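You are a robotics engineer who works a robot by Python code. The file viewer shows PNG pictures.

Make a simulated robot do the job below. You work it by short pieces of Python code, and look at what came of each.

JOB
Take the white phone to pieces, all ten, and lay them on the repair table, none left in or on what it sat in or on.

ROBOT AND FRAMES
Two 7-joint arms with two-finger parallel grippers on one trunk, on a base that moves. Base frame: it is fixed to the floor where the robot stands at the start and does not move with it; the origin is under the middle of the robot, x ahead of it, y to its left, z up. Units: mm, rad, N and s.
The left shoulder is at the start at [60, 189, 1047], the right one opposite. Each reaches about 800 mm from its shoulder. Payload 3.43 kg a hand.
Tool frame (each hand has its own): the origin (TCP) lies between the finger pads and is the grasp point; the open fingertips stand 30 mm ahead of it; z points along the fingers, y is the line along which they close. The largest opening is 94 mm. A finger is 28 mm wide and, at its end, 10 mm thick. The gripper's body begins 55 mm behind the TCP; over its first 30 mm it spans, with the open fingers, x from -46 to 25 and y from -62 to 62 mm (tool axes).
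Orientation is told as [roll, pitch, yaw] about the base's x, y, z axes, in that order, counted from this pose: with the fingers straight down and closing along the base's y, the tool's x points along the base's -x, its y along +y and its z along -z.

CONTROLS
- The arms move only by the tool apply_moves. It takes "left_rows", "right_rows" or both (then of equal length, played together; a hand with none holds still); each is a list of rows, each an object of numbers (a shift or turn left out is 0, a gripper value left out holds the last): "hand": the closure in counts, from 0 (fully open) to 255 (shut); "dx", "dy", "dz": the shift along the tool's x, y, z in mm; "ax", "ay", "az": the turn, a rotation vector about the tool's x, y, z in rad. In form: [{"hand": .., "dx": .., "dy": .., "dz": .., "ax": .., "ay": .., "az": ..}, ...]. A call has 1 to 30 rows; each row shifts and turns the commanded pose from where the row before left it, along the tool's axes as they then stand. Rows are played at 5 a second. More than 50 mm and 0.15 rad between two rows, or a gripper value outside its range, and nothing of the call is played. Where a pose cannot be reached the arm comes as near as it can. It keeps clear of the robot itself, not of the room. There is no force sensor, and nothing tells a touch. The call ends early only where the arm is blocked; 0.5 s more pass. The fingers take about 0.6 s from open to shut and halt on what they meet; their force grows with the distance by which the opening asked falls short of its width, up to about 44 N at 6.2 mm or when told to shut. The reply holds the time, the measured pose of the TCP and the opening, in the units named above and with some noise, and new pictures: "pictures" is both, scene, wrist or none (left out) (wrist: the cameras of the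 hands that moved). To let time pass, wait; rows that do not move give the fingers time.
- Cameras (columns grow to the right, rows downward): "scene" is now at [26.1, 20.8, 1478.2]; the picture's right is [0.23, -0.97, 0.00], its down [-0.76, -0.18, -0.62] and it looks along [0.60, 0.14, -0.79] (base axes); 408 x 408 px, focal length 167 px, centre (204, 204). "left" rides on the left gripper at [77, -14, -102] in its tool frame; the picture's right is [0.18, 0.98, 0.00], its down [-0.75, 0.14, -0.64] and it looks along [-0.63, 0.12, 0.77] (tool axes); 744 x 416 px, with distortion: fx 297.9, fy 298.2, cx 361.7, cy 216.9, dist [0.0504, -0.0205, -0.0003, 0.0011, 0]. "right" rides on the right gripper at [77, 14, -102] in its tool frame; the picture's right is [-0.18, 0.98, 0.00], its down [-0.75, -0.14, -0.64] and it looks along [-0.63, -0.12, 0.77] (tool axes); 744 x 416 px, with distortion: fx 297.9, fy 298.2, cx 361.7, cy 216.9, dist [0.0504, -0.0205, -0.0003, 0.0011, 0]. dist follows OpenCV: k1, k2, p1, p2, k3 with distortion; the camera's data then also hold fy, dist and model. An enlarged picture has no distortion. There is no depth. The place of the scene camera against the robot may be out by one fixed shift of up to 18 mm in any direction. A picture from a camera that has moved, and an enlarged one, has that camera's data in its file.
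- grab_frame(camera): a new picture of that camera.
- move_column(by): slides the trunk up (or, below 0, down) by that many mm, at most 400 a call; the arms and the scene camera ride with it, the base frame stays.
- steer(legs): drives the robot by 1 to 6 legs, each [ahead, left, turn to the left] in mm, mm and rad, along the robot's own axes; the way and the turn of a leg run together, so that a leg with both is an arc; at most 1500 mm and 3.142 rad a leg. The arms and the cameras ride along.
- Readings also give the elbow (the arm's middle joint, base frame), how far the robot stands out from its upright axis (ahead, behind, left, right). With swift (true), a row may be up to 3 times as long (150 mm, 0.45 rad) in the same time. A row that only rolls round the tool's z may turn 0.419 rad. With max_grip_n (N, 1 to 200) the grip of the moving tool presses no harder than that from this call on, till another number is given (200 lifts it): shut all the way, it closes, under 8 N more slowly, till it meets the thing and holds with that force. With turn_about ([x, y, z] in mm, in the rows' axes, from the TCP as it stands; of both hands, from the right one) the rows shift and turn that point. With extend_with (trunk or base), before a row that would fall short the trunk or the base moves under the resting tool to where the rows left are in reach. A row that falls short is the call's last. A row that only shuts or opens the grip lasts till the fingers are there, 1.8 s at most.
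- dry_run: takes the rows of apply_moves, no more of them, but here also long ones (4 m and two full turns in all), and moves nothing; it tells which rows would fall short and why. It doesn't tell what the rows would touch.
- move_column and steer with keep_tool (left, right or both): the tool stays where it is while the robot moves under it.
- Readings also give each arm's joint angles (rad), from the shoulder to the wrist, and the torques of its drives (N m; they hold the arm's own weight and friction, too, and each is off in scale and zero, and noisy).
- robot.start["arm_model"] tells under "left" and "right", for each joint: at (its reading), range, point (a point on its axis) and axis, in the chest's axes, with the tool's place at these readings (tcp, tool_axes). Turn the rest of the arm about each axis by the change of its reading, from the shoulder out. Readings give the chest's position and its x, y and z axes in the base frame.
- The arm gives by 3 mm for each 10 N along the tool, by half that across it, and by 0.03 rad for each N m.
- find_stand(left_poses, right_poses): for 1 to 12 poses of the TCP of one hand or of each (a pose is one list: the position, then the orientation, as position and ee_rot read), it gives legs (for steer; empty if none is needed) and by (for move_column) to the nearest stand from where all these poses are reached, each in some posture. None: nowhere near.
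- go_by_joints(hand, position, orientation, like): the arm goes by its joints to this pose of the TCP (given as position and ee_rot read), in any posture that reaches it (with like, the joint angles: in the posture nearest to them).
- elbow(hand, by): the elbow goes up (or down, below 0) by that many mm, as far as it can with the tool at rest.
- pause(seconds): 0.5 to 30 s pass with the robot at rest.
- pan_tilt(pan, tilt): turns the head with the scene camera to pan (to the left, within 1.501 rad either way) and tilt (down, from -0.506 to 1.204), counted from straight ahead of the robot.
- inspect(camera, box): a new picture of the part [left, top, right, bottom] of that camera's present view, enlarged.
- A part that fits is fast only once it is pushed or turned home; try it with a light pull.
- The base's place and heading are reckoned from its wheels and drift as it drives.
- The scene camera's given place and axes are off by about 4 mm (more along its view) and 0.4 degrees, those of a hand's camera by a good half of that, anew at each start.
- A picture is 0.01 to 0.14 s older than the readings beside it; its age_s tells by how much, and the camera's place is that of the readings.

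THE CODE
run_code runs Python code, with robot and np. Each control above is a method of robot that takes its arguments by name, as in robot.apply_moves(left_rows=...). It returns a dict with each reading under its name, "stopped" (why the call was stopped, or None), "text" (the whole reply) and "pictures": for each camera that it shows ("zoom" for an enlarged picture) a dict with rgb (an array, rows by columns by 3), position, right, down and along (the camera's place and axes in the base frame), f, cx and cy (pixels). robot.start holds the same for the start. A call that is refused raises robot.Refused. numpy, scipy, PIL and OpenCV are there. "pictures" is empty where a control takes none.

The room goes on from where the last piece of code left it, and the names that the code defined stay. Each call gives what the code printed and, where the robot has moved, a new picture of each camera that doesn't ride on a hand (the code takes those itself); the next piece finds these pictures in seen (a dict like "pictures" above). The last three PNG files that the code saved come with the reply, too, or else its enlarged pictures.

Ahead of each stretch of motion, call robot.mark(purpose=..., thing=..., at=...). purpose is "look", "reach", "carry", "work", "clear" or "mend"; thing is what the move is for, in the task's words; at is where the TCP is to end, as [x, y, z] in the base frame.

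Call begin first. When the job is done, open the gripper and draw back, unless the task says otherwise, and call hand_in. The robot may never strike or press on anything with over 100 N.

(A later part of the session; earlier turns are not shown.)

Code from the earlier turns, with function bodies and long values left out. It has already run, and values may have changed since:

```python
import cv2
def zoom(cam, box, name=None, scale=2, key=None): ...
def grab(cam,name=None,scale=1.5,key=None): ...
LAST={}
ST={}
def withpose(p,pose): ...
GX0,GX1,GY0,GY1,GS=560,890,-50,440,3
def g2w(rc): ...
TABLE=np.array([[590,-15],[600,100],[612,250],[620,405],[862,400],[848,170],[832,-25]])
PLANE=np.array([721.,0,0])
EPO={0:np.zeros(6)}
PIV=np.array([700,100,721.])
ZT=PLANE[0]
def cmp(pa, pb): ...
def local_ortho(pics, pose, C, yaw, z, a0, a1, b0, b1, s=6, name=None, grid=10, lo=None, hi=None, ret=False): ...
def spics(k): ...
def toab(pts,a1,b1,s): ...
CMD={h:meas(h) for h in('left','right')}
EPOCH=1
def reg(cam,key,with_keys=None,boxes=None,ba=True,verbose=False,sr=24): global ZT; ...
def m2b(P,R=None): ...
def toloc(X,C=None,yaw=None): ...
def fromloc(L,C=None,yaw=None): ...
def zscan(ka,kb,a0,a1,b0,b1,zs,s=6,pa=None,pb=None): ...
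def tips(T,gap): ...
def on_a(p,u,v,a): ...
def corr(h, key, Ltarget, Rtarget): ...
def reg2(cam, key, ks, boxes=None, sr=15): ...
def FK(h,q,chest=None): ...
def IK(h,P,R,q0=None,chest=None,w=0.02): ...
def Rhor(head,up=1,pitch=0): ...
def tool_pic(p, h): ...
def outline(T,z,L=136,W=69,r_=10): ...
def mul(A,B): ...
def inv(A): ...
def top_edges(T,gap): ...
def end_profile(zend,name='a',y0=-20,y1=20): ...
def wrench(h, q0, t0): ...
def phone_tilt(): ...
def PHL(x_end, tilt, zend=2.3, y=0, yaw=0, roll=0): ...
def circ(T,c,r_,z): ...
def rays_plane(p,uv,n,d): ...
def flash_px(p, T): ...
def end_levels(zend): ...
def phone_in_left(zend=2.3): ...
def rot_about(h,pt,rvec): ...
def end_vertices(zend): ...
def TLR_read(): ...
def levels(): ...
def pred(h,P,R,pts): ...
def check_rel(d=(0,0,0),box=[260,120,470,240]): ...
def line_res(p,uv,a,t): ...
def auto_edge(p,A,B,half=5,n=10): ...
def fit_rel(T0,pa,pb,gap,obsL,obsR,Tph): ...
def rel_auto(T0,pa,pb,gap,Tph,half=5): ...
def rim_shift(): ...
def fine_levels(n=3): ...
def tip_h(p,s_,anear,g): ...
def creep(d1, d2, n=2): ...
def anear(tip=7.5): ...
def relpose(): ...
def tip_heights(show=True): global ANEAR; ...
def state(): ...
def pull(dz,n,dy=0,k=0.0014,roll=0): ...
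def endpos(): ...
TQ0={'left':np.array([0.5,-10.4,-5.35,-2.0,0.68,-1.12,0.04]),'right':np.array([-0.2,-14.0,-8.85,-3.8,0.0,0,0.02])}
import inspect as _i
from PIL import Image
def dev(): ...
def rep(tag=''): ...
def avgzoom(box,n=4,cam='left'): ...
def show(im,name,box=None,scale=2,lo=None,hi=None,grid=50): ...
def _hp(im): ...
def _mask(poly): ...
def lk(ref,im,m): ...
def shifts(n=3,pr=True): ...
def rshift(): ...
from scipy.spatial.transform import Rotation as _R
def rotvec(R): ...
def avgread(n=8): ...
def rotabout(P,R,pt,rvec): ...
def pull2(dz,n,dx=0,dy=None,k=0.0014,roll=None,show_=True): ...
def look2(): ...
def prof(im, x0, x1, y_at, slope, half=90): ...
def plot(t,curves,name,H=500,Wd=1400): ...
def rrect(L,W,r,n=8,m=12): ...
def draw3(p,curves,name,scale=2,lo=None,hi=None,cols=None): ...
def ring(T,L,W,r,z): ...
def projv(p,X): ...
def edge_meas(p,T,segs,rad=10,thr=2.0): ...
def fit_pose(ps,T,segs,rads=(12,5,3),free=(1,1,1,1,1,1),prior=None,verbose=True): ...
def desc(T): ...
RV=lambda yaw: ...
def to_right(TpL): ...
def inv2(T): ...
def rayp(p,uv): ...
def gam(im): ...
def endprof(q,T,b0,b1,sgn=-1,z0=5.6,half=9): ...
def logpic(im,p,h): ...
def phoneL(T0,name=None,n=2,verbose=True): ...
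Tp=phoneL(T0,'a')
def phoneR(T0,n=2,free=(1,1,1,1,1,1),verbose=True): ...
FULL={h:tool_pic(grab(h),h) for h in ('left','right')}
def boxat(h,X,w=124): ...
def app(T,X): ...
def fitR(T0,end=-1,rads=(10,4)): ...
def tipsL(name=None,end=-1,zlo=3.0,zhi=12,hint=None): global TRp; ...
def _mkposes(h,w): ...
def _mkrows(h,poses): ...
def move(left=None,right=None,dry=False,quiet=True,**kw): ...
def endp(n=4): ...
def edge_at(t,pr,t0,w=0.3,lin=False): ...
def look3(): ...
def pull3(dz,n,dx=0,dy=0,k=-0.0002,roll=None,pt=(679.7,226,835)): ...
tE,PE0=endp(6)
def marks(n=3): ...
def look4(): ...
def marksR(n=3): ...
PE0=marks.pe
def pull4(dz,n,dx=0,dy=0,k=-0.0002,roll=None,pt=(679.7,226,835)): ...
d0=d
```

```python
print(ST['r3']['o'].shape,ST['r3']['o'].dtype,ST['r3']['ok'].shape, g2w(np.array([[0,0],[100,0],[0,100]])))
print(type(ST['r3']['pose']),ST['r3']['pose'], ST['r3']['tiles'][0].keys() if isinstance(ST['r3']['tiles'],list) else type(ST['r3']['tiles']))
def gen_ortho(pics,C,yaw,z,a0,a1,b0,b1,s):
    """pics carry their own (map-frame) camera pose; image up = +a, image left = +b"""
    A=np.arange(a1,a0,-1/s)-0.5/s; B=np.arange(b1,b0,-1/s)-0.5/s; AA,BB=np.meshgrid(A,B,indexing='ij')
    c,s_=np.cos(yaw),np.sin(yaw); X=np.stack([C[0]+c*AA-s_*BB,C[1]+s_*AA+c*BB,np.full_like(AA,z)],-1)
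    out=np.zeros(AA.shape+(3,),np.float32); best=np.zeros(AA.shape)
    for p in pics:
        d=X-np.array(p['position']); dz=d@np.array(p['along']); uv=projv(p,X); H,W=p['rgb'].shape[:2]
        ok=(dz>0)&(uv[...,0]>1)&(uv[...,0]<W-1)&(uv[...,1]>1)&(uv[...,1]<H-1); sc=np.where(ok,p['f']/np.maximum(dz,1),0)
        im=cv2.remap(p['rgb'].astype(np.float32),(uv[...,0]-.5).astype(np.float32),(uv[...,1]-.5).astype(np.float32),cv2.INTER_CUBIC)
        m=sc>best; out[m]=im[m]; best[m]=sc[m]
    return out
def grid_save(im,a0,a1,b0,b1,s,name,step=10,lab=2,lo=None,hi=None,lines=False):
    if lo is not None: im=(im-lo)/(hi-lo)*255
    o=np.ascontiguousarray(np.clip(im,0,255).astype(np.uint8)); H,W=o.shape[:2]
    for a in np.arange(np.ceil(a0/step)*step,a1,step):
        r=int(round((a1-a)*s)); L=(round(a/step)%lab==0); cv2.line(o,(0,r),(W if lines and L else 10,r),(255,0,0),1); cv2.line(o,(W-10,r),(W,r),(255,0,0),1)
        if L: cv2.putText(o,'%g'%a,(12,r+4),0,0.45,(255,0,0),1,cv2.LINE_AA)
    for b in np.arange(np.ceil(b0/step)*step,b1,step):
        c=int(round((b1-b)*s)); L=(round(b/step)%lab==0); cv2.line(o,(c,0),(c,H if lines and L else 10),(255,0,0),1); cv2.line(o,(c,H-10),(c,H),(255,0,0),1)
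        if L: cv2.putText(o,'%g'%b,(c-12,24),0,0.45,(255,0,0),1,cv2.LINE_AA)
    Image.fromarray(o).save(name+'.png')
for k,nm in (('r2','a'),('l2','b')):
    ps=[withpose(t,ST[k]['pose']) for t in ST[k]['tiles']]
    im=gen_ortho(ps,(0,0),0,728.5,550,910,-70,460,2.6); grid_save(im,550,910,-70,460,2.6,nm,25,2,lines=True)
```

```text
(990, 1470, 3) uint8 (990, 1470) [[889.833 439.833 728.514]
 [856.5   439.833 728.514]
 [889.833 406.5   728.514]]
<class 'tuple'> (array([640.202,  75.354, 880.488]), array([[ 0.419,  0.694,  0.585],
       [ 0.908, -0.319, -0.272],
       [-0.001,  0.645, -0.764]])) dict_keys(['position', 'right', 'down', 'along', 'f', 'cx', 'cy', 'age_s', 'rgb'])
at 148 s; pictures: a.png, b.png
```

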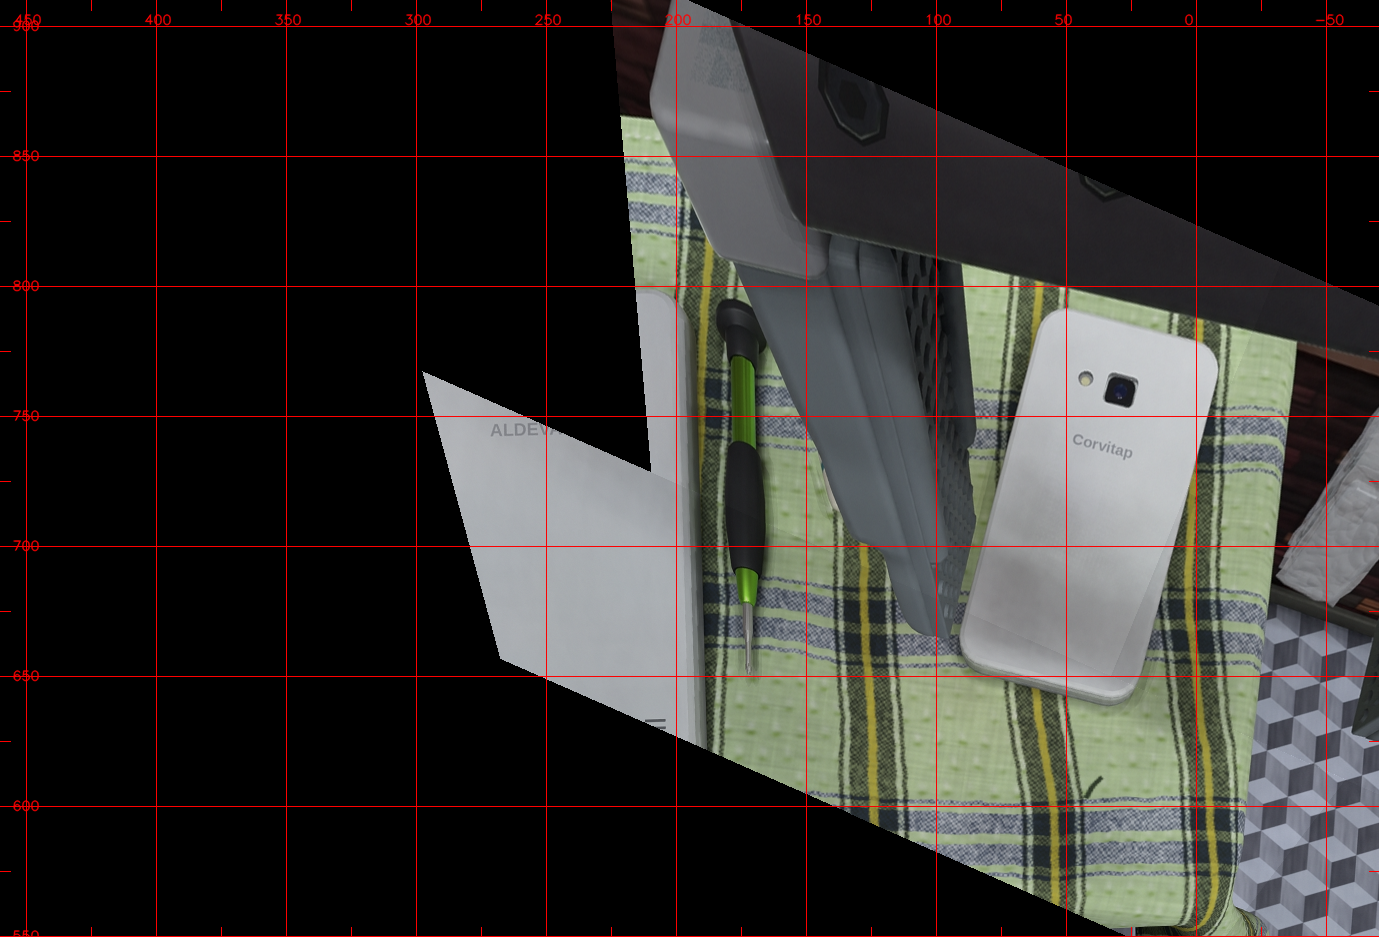

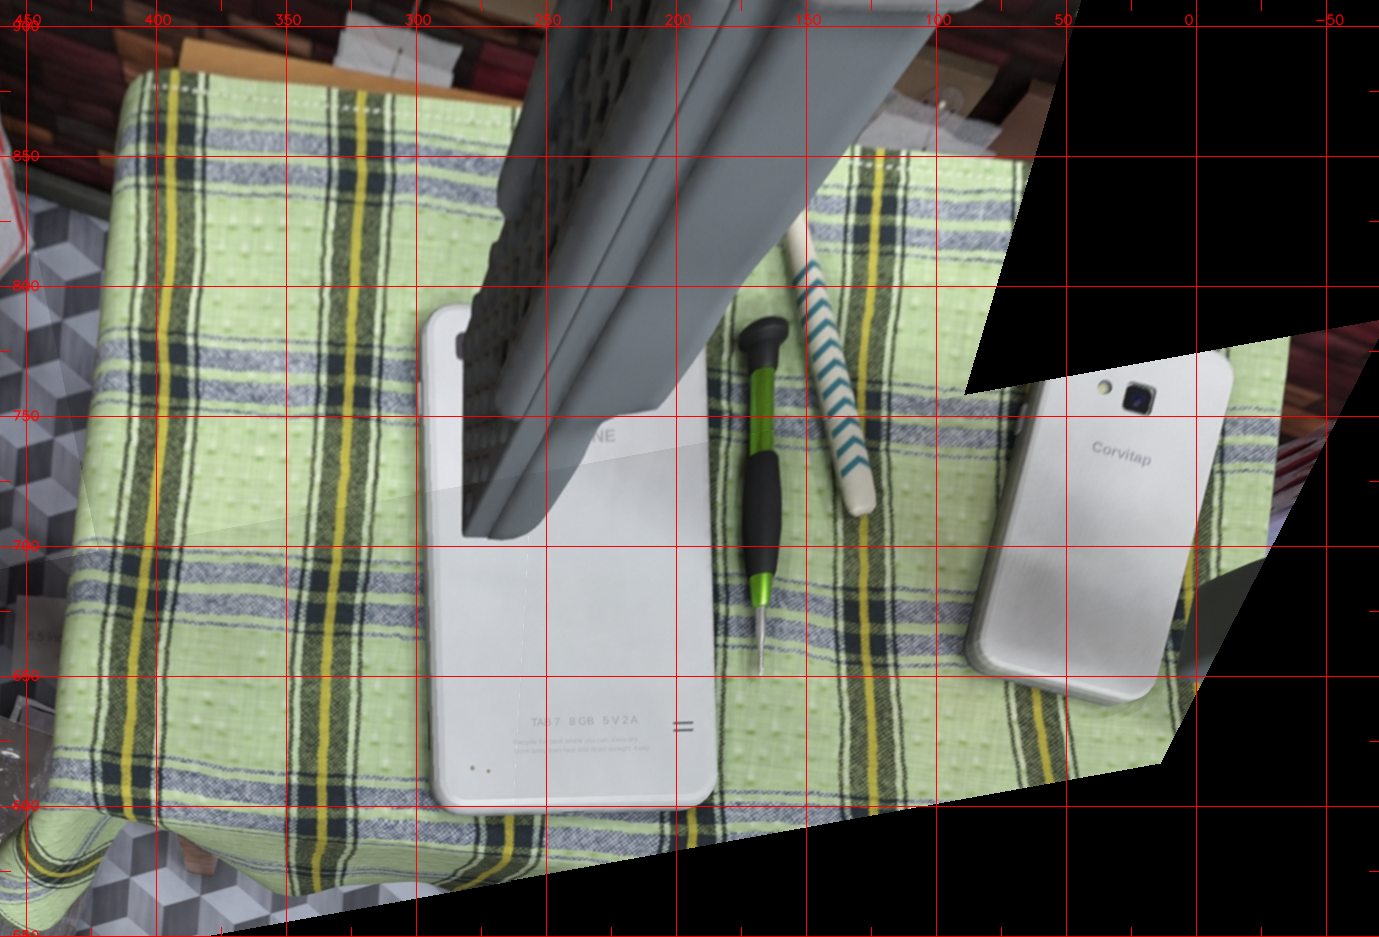

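```python
TY=-0.108
U=np.array([np.cos(TY),np.sin(TY),0]); V=np.array([-np.sin(TY),np.cos(TY),0])
Cc=np.array([800,40,0.]); Pp=Cc+36.4*V; Rp=RV(-np.pi/2+TY)
robot.mark(purpose='carry',thing='back cover of the white phone',at=[Pp[0],Pp[1],759])
w_=[dict(p=[690,215,892],n=1),dict(p=[770,130,880],R=Rp,step=30),dict(p=[Pp[0],Pp[1],830],step=30),dict(p=[Pp[0],Pp[1],785],step=25)]
r=move(right=w_,dry=True)
if 'every row' in r['text']:
    move(right=w_,max_grip_n=15); print(LAST['right_finger_gap'],dev())
    pr=grab('right','b',2)
    im,p=avgzoom([220,70,560,280],4); show(im,'a',grid=0)
    print(reg2('right','r9',['r3','r4','r2','l3']), CMD['right'][0])
```

```text
every row is in reach
68.0 {'left': array([ 1.1 , -1.46, -0.98]), 'right': array([ 0.78,  0.41, -0.2 ])}
r9 n 267 med 0.047 d [1.1625, 0.8815, -0.4366, -0.0002, 0.0005, 0.0001]
(array([804.956,  77.507, 784.665]), array([[ 0.103,  0.995, -0.008],
       [ 0.995, -0.103,  0.003],
       [ 0.002, -0.008, -1.   ]])) [803.924  76.188 785.   ]
at 151 s; pictures: scene, b.png, a.png
```

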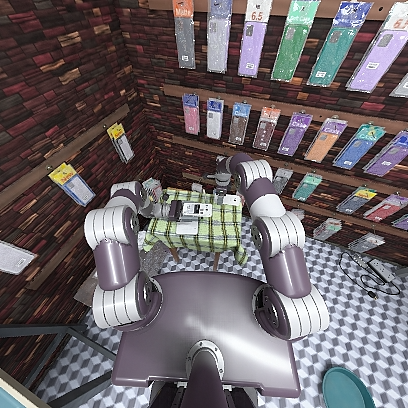

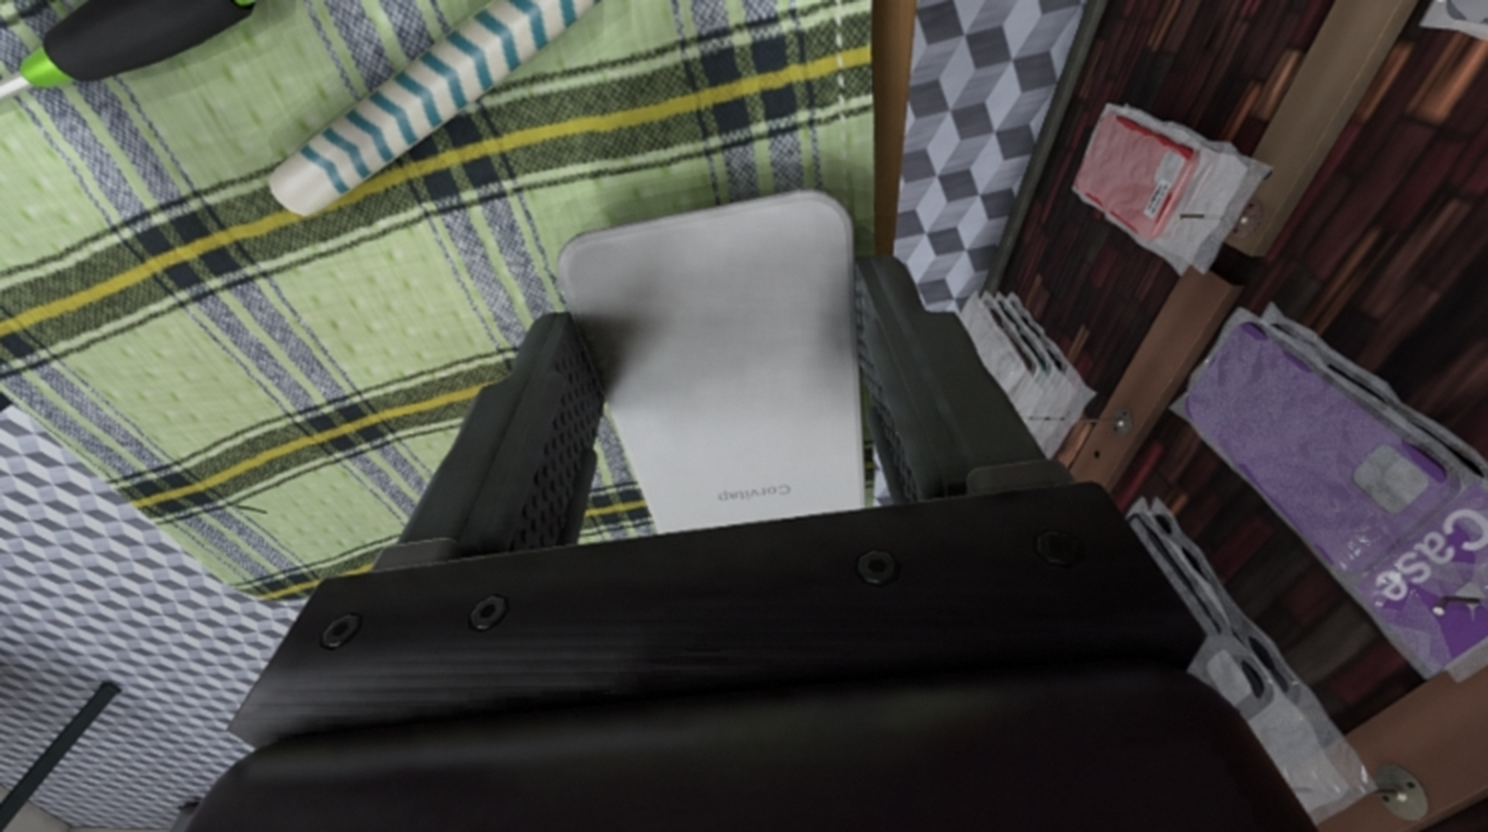

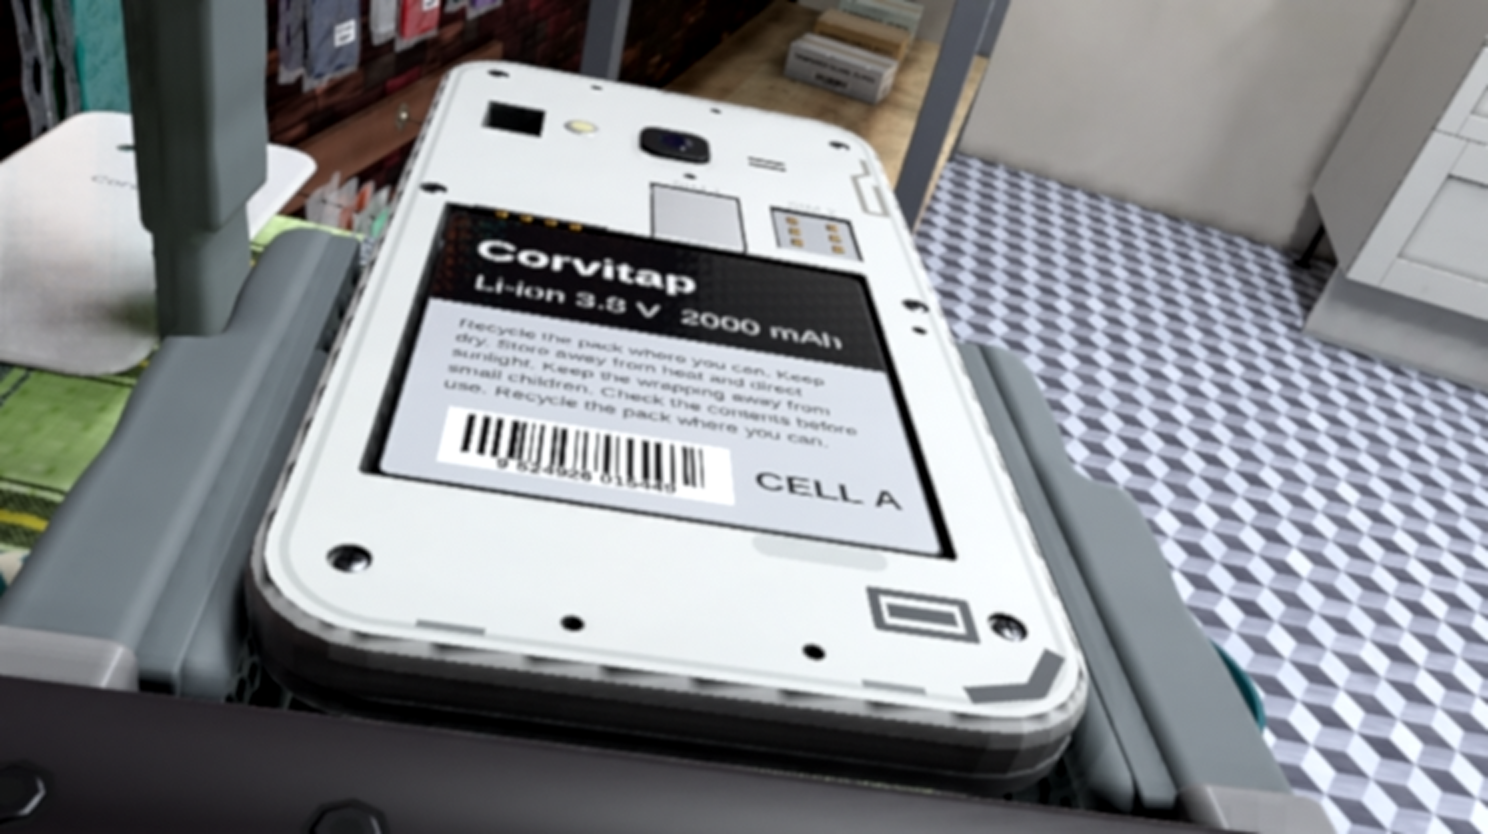

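```python
for h in TQ0: TQ0[h]=np.array(LAST[h+'_joint torques'],float)
Pp2=np.array([Pp[0]-1,Pp[1]-1,759.3]); Rp2=_R.from_rotvec([0,-0.005,0]).as_matrix()@Rp
move(right=[dict(p=Pp2+[0,0,5],R=Rp2,n=2),dict(p=Pp2,n=2)])
print(LAST['right_finger_gap'],dev(),wrench('right',None,TQ0['right']))
Tt=reg2('right','r10',['r3','r4','r2','l3']); print(Tt[0])
zoom('left',[150,100,330,230],'a',scale=2); zoom('right',[250,70,490,205],'b',scale=2);
```

```text
68.0 {'left': array([ 0.7 , -1.66, -0.68]), 'right': array([ 0.48, -0.39,  2.5 ])} [ 3.664  0.606 -5.503  0.184  0.513  0.067]
r10 n 210 med 0.045 d [1.5412, 1.1939, -0.3177, 0.0011, 0.0005, 0.0012]
[804.001  76.363 761.022]
at 153 s; pictures: scene, a.png, b.png
```

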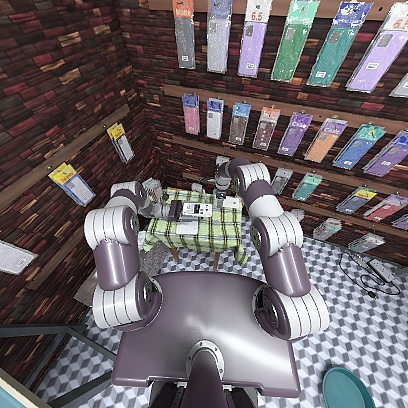

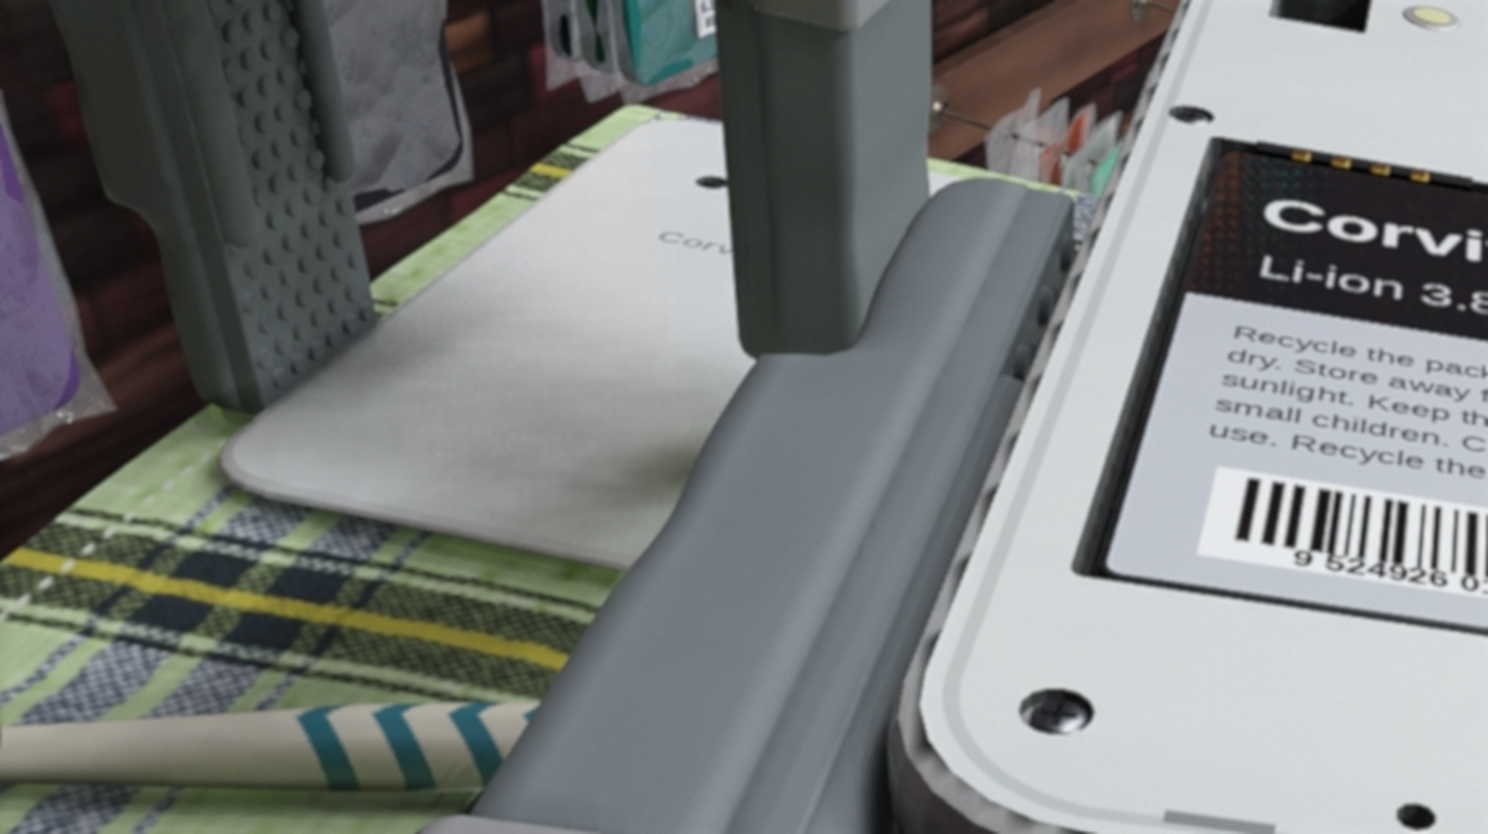

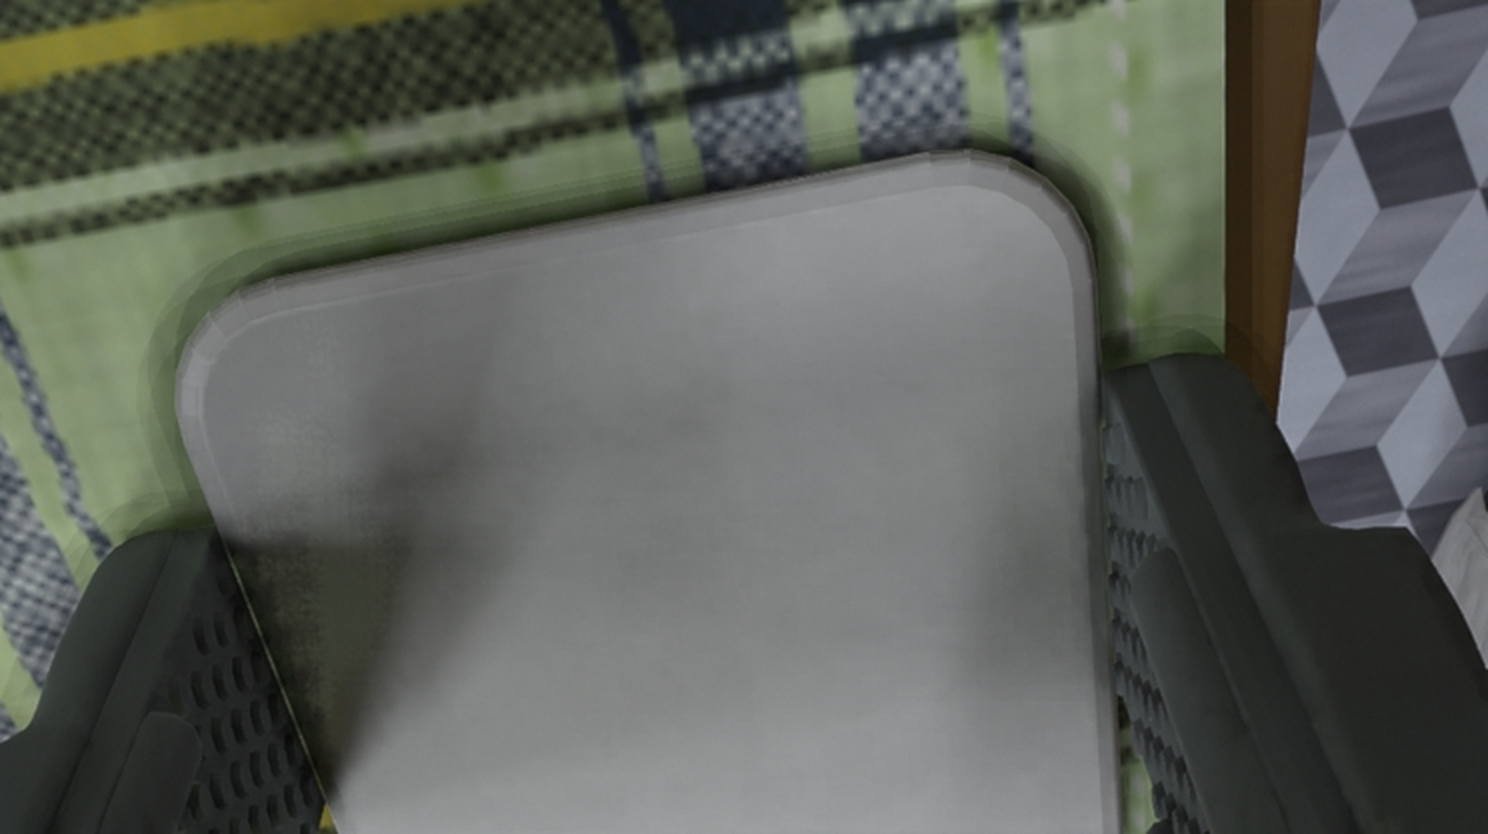

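```python
robot.mark(purpose='clear',thing='back cover of the white phone',at=[Pp2[0],Pp2[1],800])
move(right=[dict(d=[0,0,1.5],n=1,gap=80),dict(d=[0,0,0],n=2),dict(d=[0,0,35],n=2)],max_grip_n=200)
robot.mark(purpose='reach',thing='white phone',at=[679.5,140.5,858])
move(right=[dict(p=[790,85,870],step=35),dict(p=[740,115,900],R=RV(-np.pi/2),step=30),dict(p=[679.5,140.5,895],step=30)])
print(dev(),LAST['right_finger_gap'])
pr=grab('right','a',2)
zoom('scene',[170,180,260,250],'b',scale=2);
im,p=avgzoom([270,0,450,101],3,'right'); im2,p2=avgzoom([270,95,450,196],3,'right'); show(np.vstack([im,im2]),'c',scale=1.7,grid=0)
```

```text
{'left': array([ 1.  , -1.36, -0.88]), 'right': array([-1.1, -0.3,  1.2])} 79.7
at 156 s; pictures: scene, a.png, b.png, c.png
```

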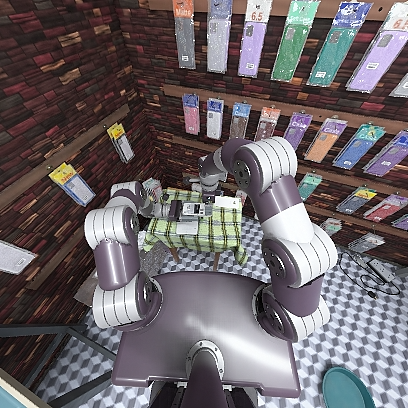

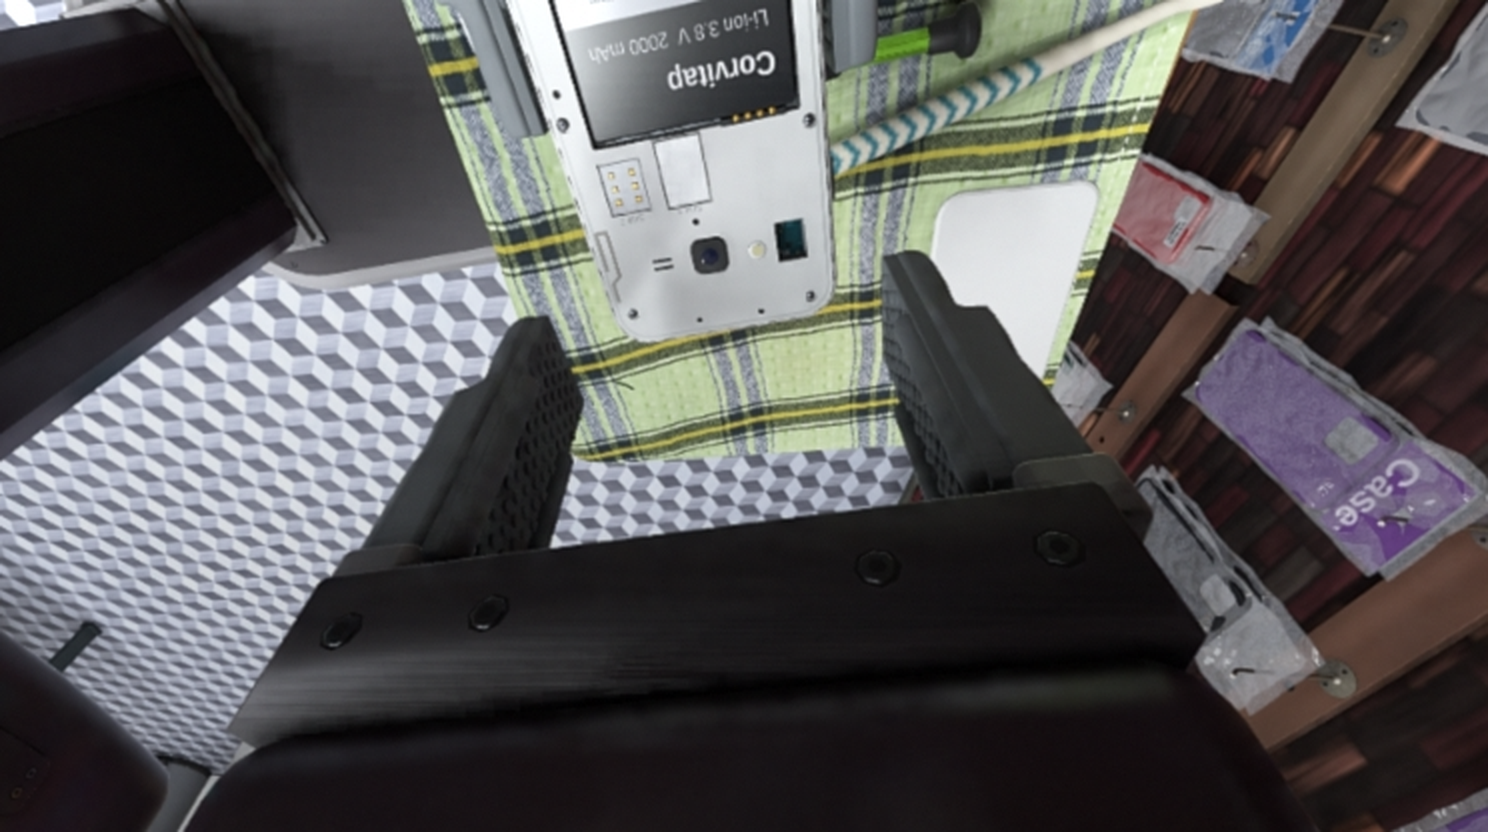

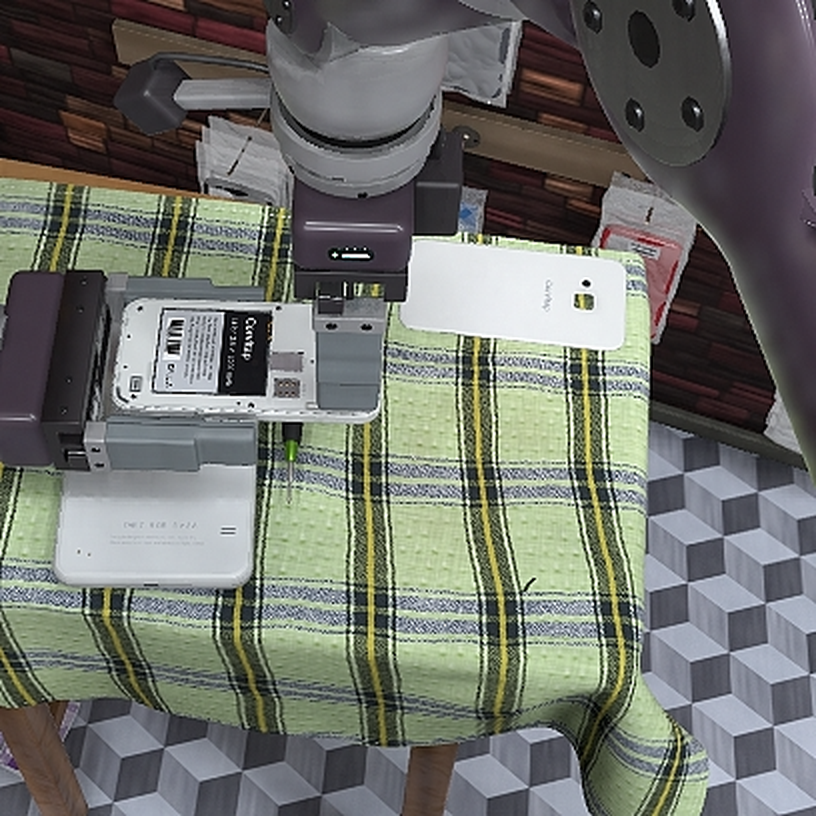

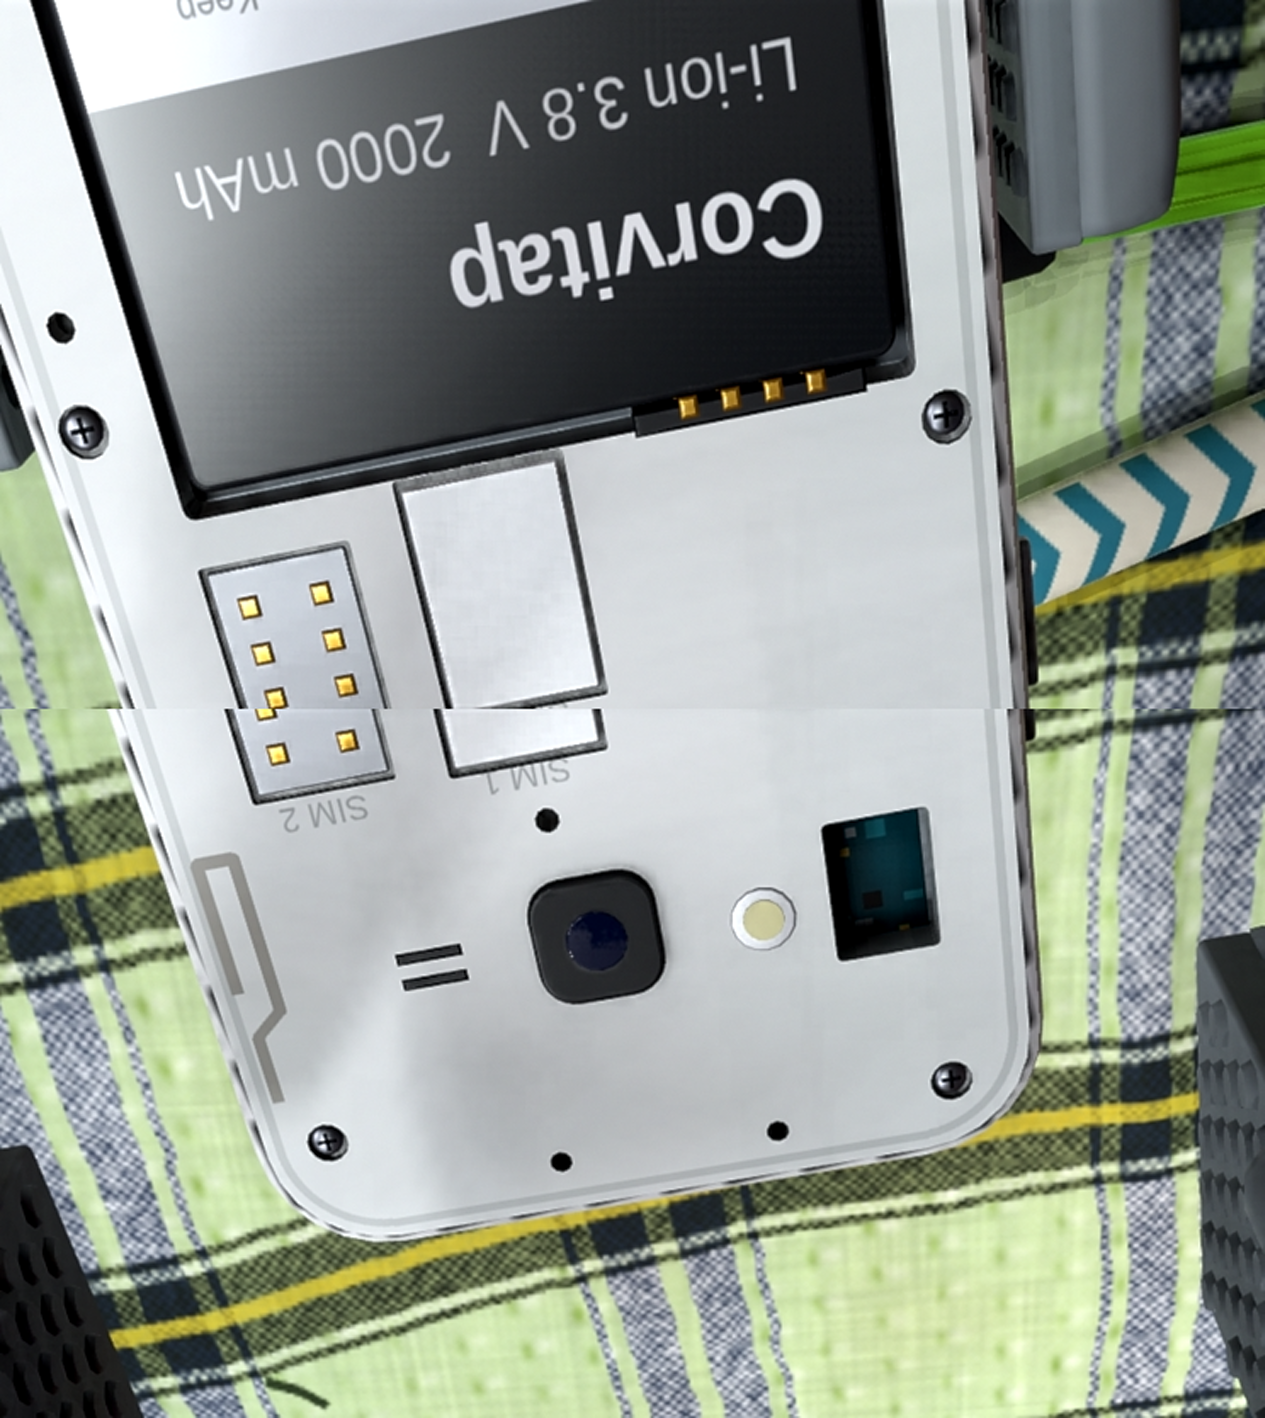

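```python
ims=[]
for (u,v) in ((281,62),(405,60),(316,157),(405,148)):
    im,p=avgzoom([u-20,v-11,u+20,v+11],4,'right'); ims.append(im[:, 164:580])
show(gam(np.vstack([np.hstack(ims[:2]),np.hstack(ims[2:])])),'a',scale=1.3,grid=0)
ims=[]
for (u,v) in ((300,211),(450,226),(319,126),(429,153)):
    im,p=avgzoom([u-20,v-11,u+20,v+11],4,'left'); ims.append(im[:, 164:580])
show(gam(np.vstack([np.hstack(ims[:2]),np.hstack(ims[2:])])),'b',scale=1.3,grid=0)
# plan view of the inside from the left camera
tl=[]
for bx in ([270,170,394,240],[360,175,484,245],[290,115,414,185],[350,125,474,195],[305,80,429,150]):
    im,p=avgzoom(bx,3,'left'); q=tool_pic(p,'left'); q['rgb']=im
    I=inv2(Tp); q2=dict(q); q2['position']=app(I,q['position']); 
    for k in ('right','down','along'): q2[k]=I[1]@np.array(q[k])
    tl.append(q2)
TLP=tl
im=gen_ortho(tl,(0,0),0,8.0,-72,72,-40,40,8); grid_save(im,-72,72,-40,40,8,'c',5,2)
```

```text
at 156 s; pictures: a.png, b.png, c.png
```

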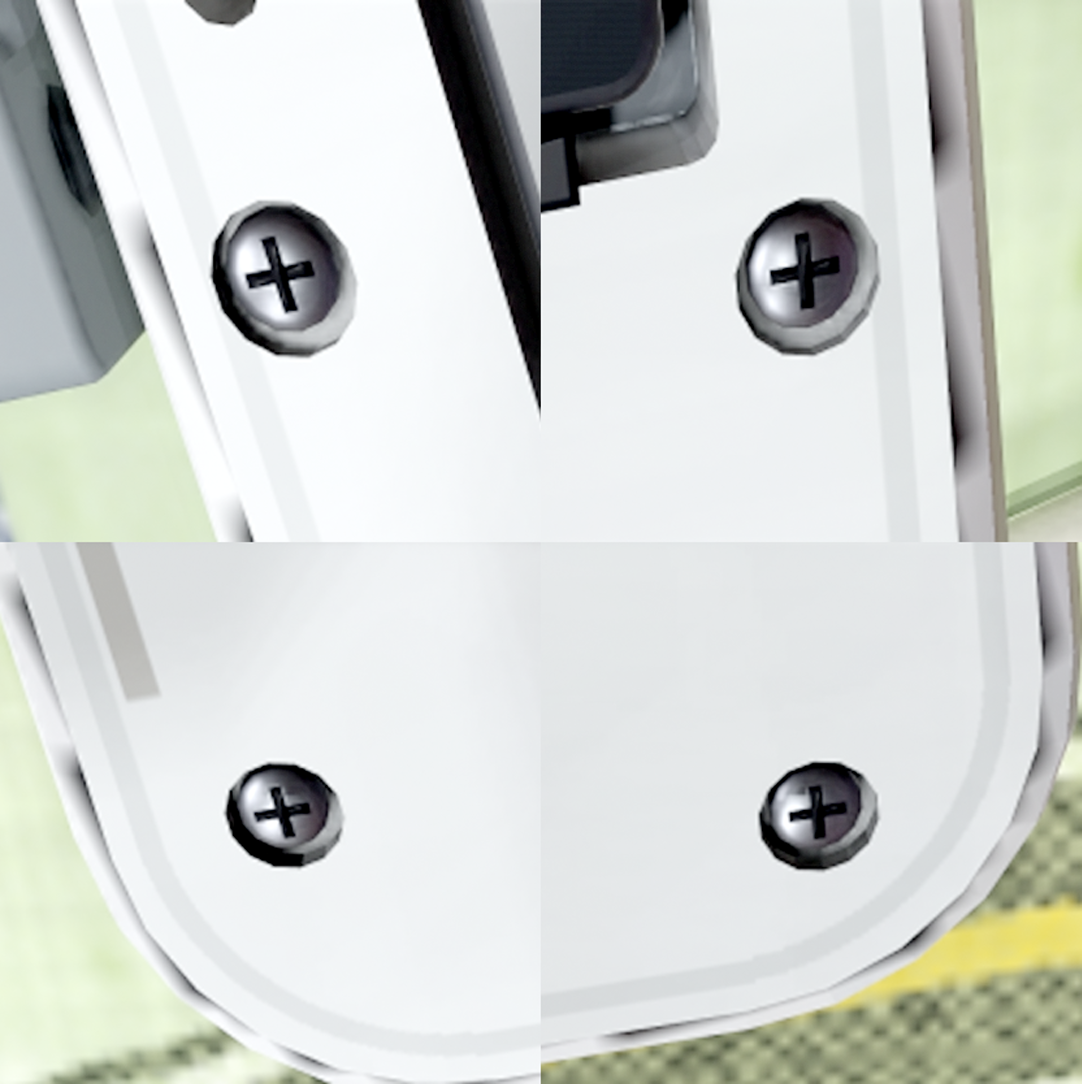

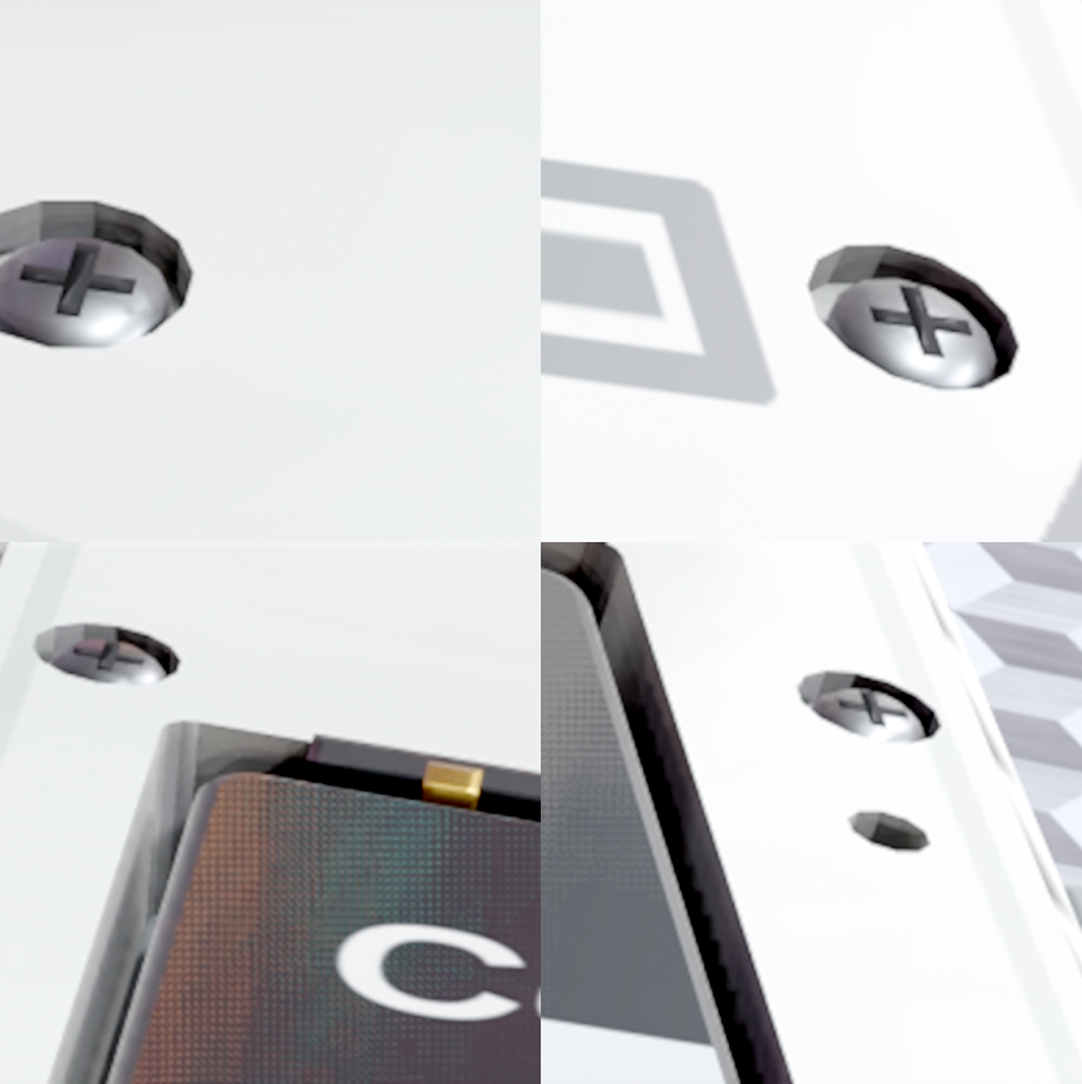

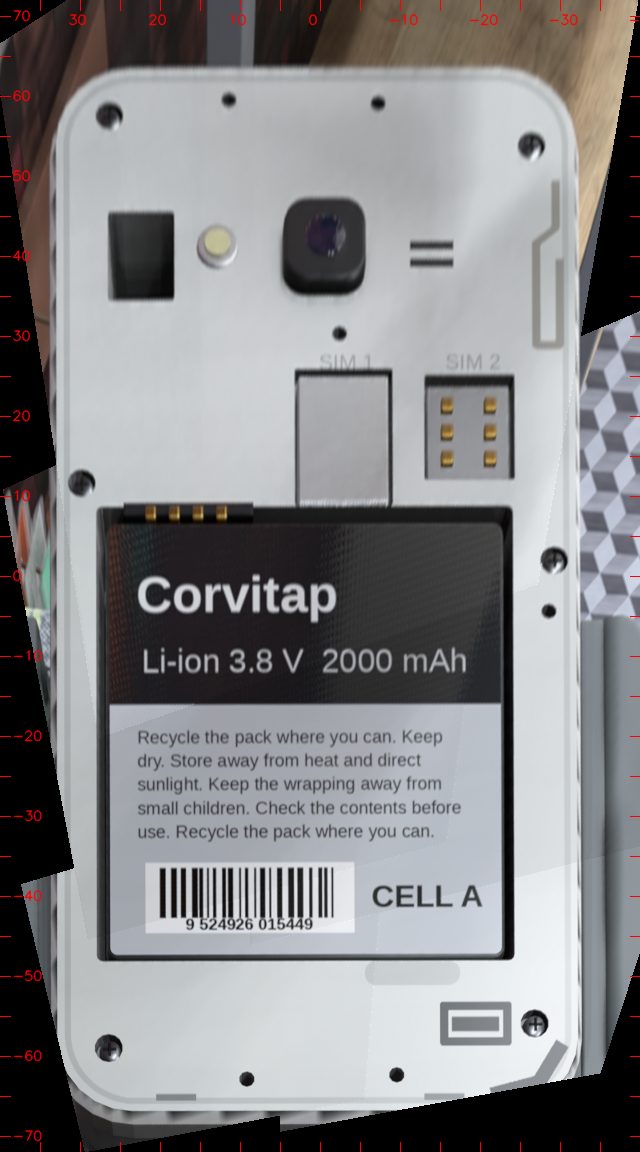

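```python
ZD=7.05
im=gen_ortho(TLP,(0.4,0),0,ZD,-72,72,-40,40,8)
def blob(im,a,b,a1,b1,s,r=2.6,frac=0.72):
    g=im.mean(2); r0=int((a1-a)*s); c0=int((b1-b)*s); R=int(r*s); w=g[r0-R:r0+R+1,c0-R:c0+R+1]
    yy,xx=np.mgrid[-R:R+1,-R:R+1]; rim=(np.hypot(yy,xx)>R-2)&(np.hypot(yy,xx)<=R); bg=np.median(w[rim])
    m=(w<frac*bg)&(np.hypot(yy,xx)<=R); pts=np.stack([xx[m],yy[m]],1).astype(np.float32)
    hull=cv2.convexHull(pts); M=cv2.moments(hull)
    return np.array([a1-(r0+.5+M['m01']/M['m00'])/s,b1-(c0+.5+M['m10']/M['m00'])/s]),2*np.sqrt(M['m00']/np.pi)/s
def z8to(a,b,z=ZD):
    c=app(inv2(Tp),FULL['left']['position']); k=(c[2]-z)/(c[2]-8.0); return c[0]+(a-c[0])*k-0.4,c[1]+(b-c[1])*k
LM={}
for nm,(a,b) in dict(s_tl=(57.6,26.4),s_tr=(53.8,-26.4),s_ml=(11.6,29.8),s_mr=(2,-29.2),s_bl=(-59,26.4),s_br=(-56,-26.8),h1=(59.5,11.4),h2=(59.1,-7.2),h3=(30.3,-2.4),h4=(-4.3,-28.6),h5=(-62.9,9.1),h6=(-62.4,-9.6)).items():
    a,b=z8to(a,b); c,d=blob(im,a,b,72,40,8,r=2.5 if nm[0]=='s' else 1.8,frac=0.85 if nm[0]=='s' else 0.6); LM[nm]=c; print(nm,c.round(2),round(d,2))
grid_save(im,-72,72,-40,40,8,'c',5,2); TEMPL0=im
```

```text
s_tl [60.14 26.52] 3.55
s_tr [ 56.3  -27.09] 3.54
s_ml [13.46 30.07] 3.54
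s_mr [  3.67 -30.01] 3.53
s_bl [-58.29  26.6 ] 3.49
s_br [-55.15 -27.5 ] 3.51
h1 [62.11 11.33] 1.61
h2 [61.66 -7.61] 1.61
h3 [32.43 -2.73] 1.61
h4 [ -2.81 -29.31] 1.7
h5 [-62.23   9.05] 1.8
h6 [-61.7   -9.96] 1.78
at 156 s; pictures: c.png
```

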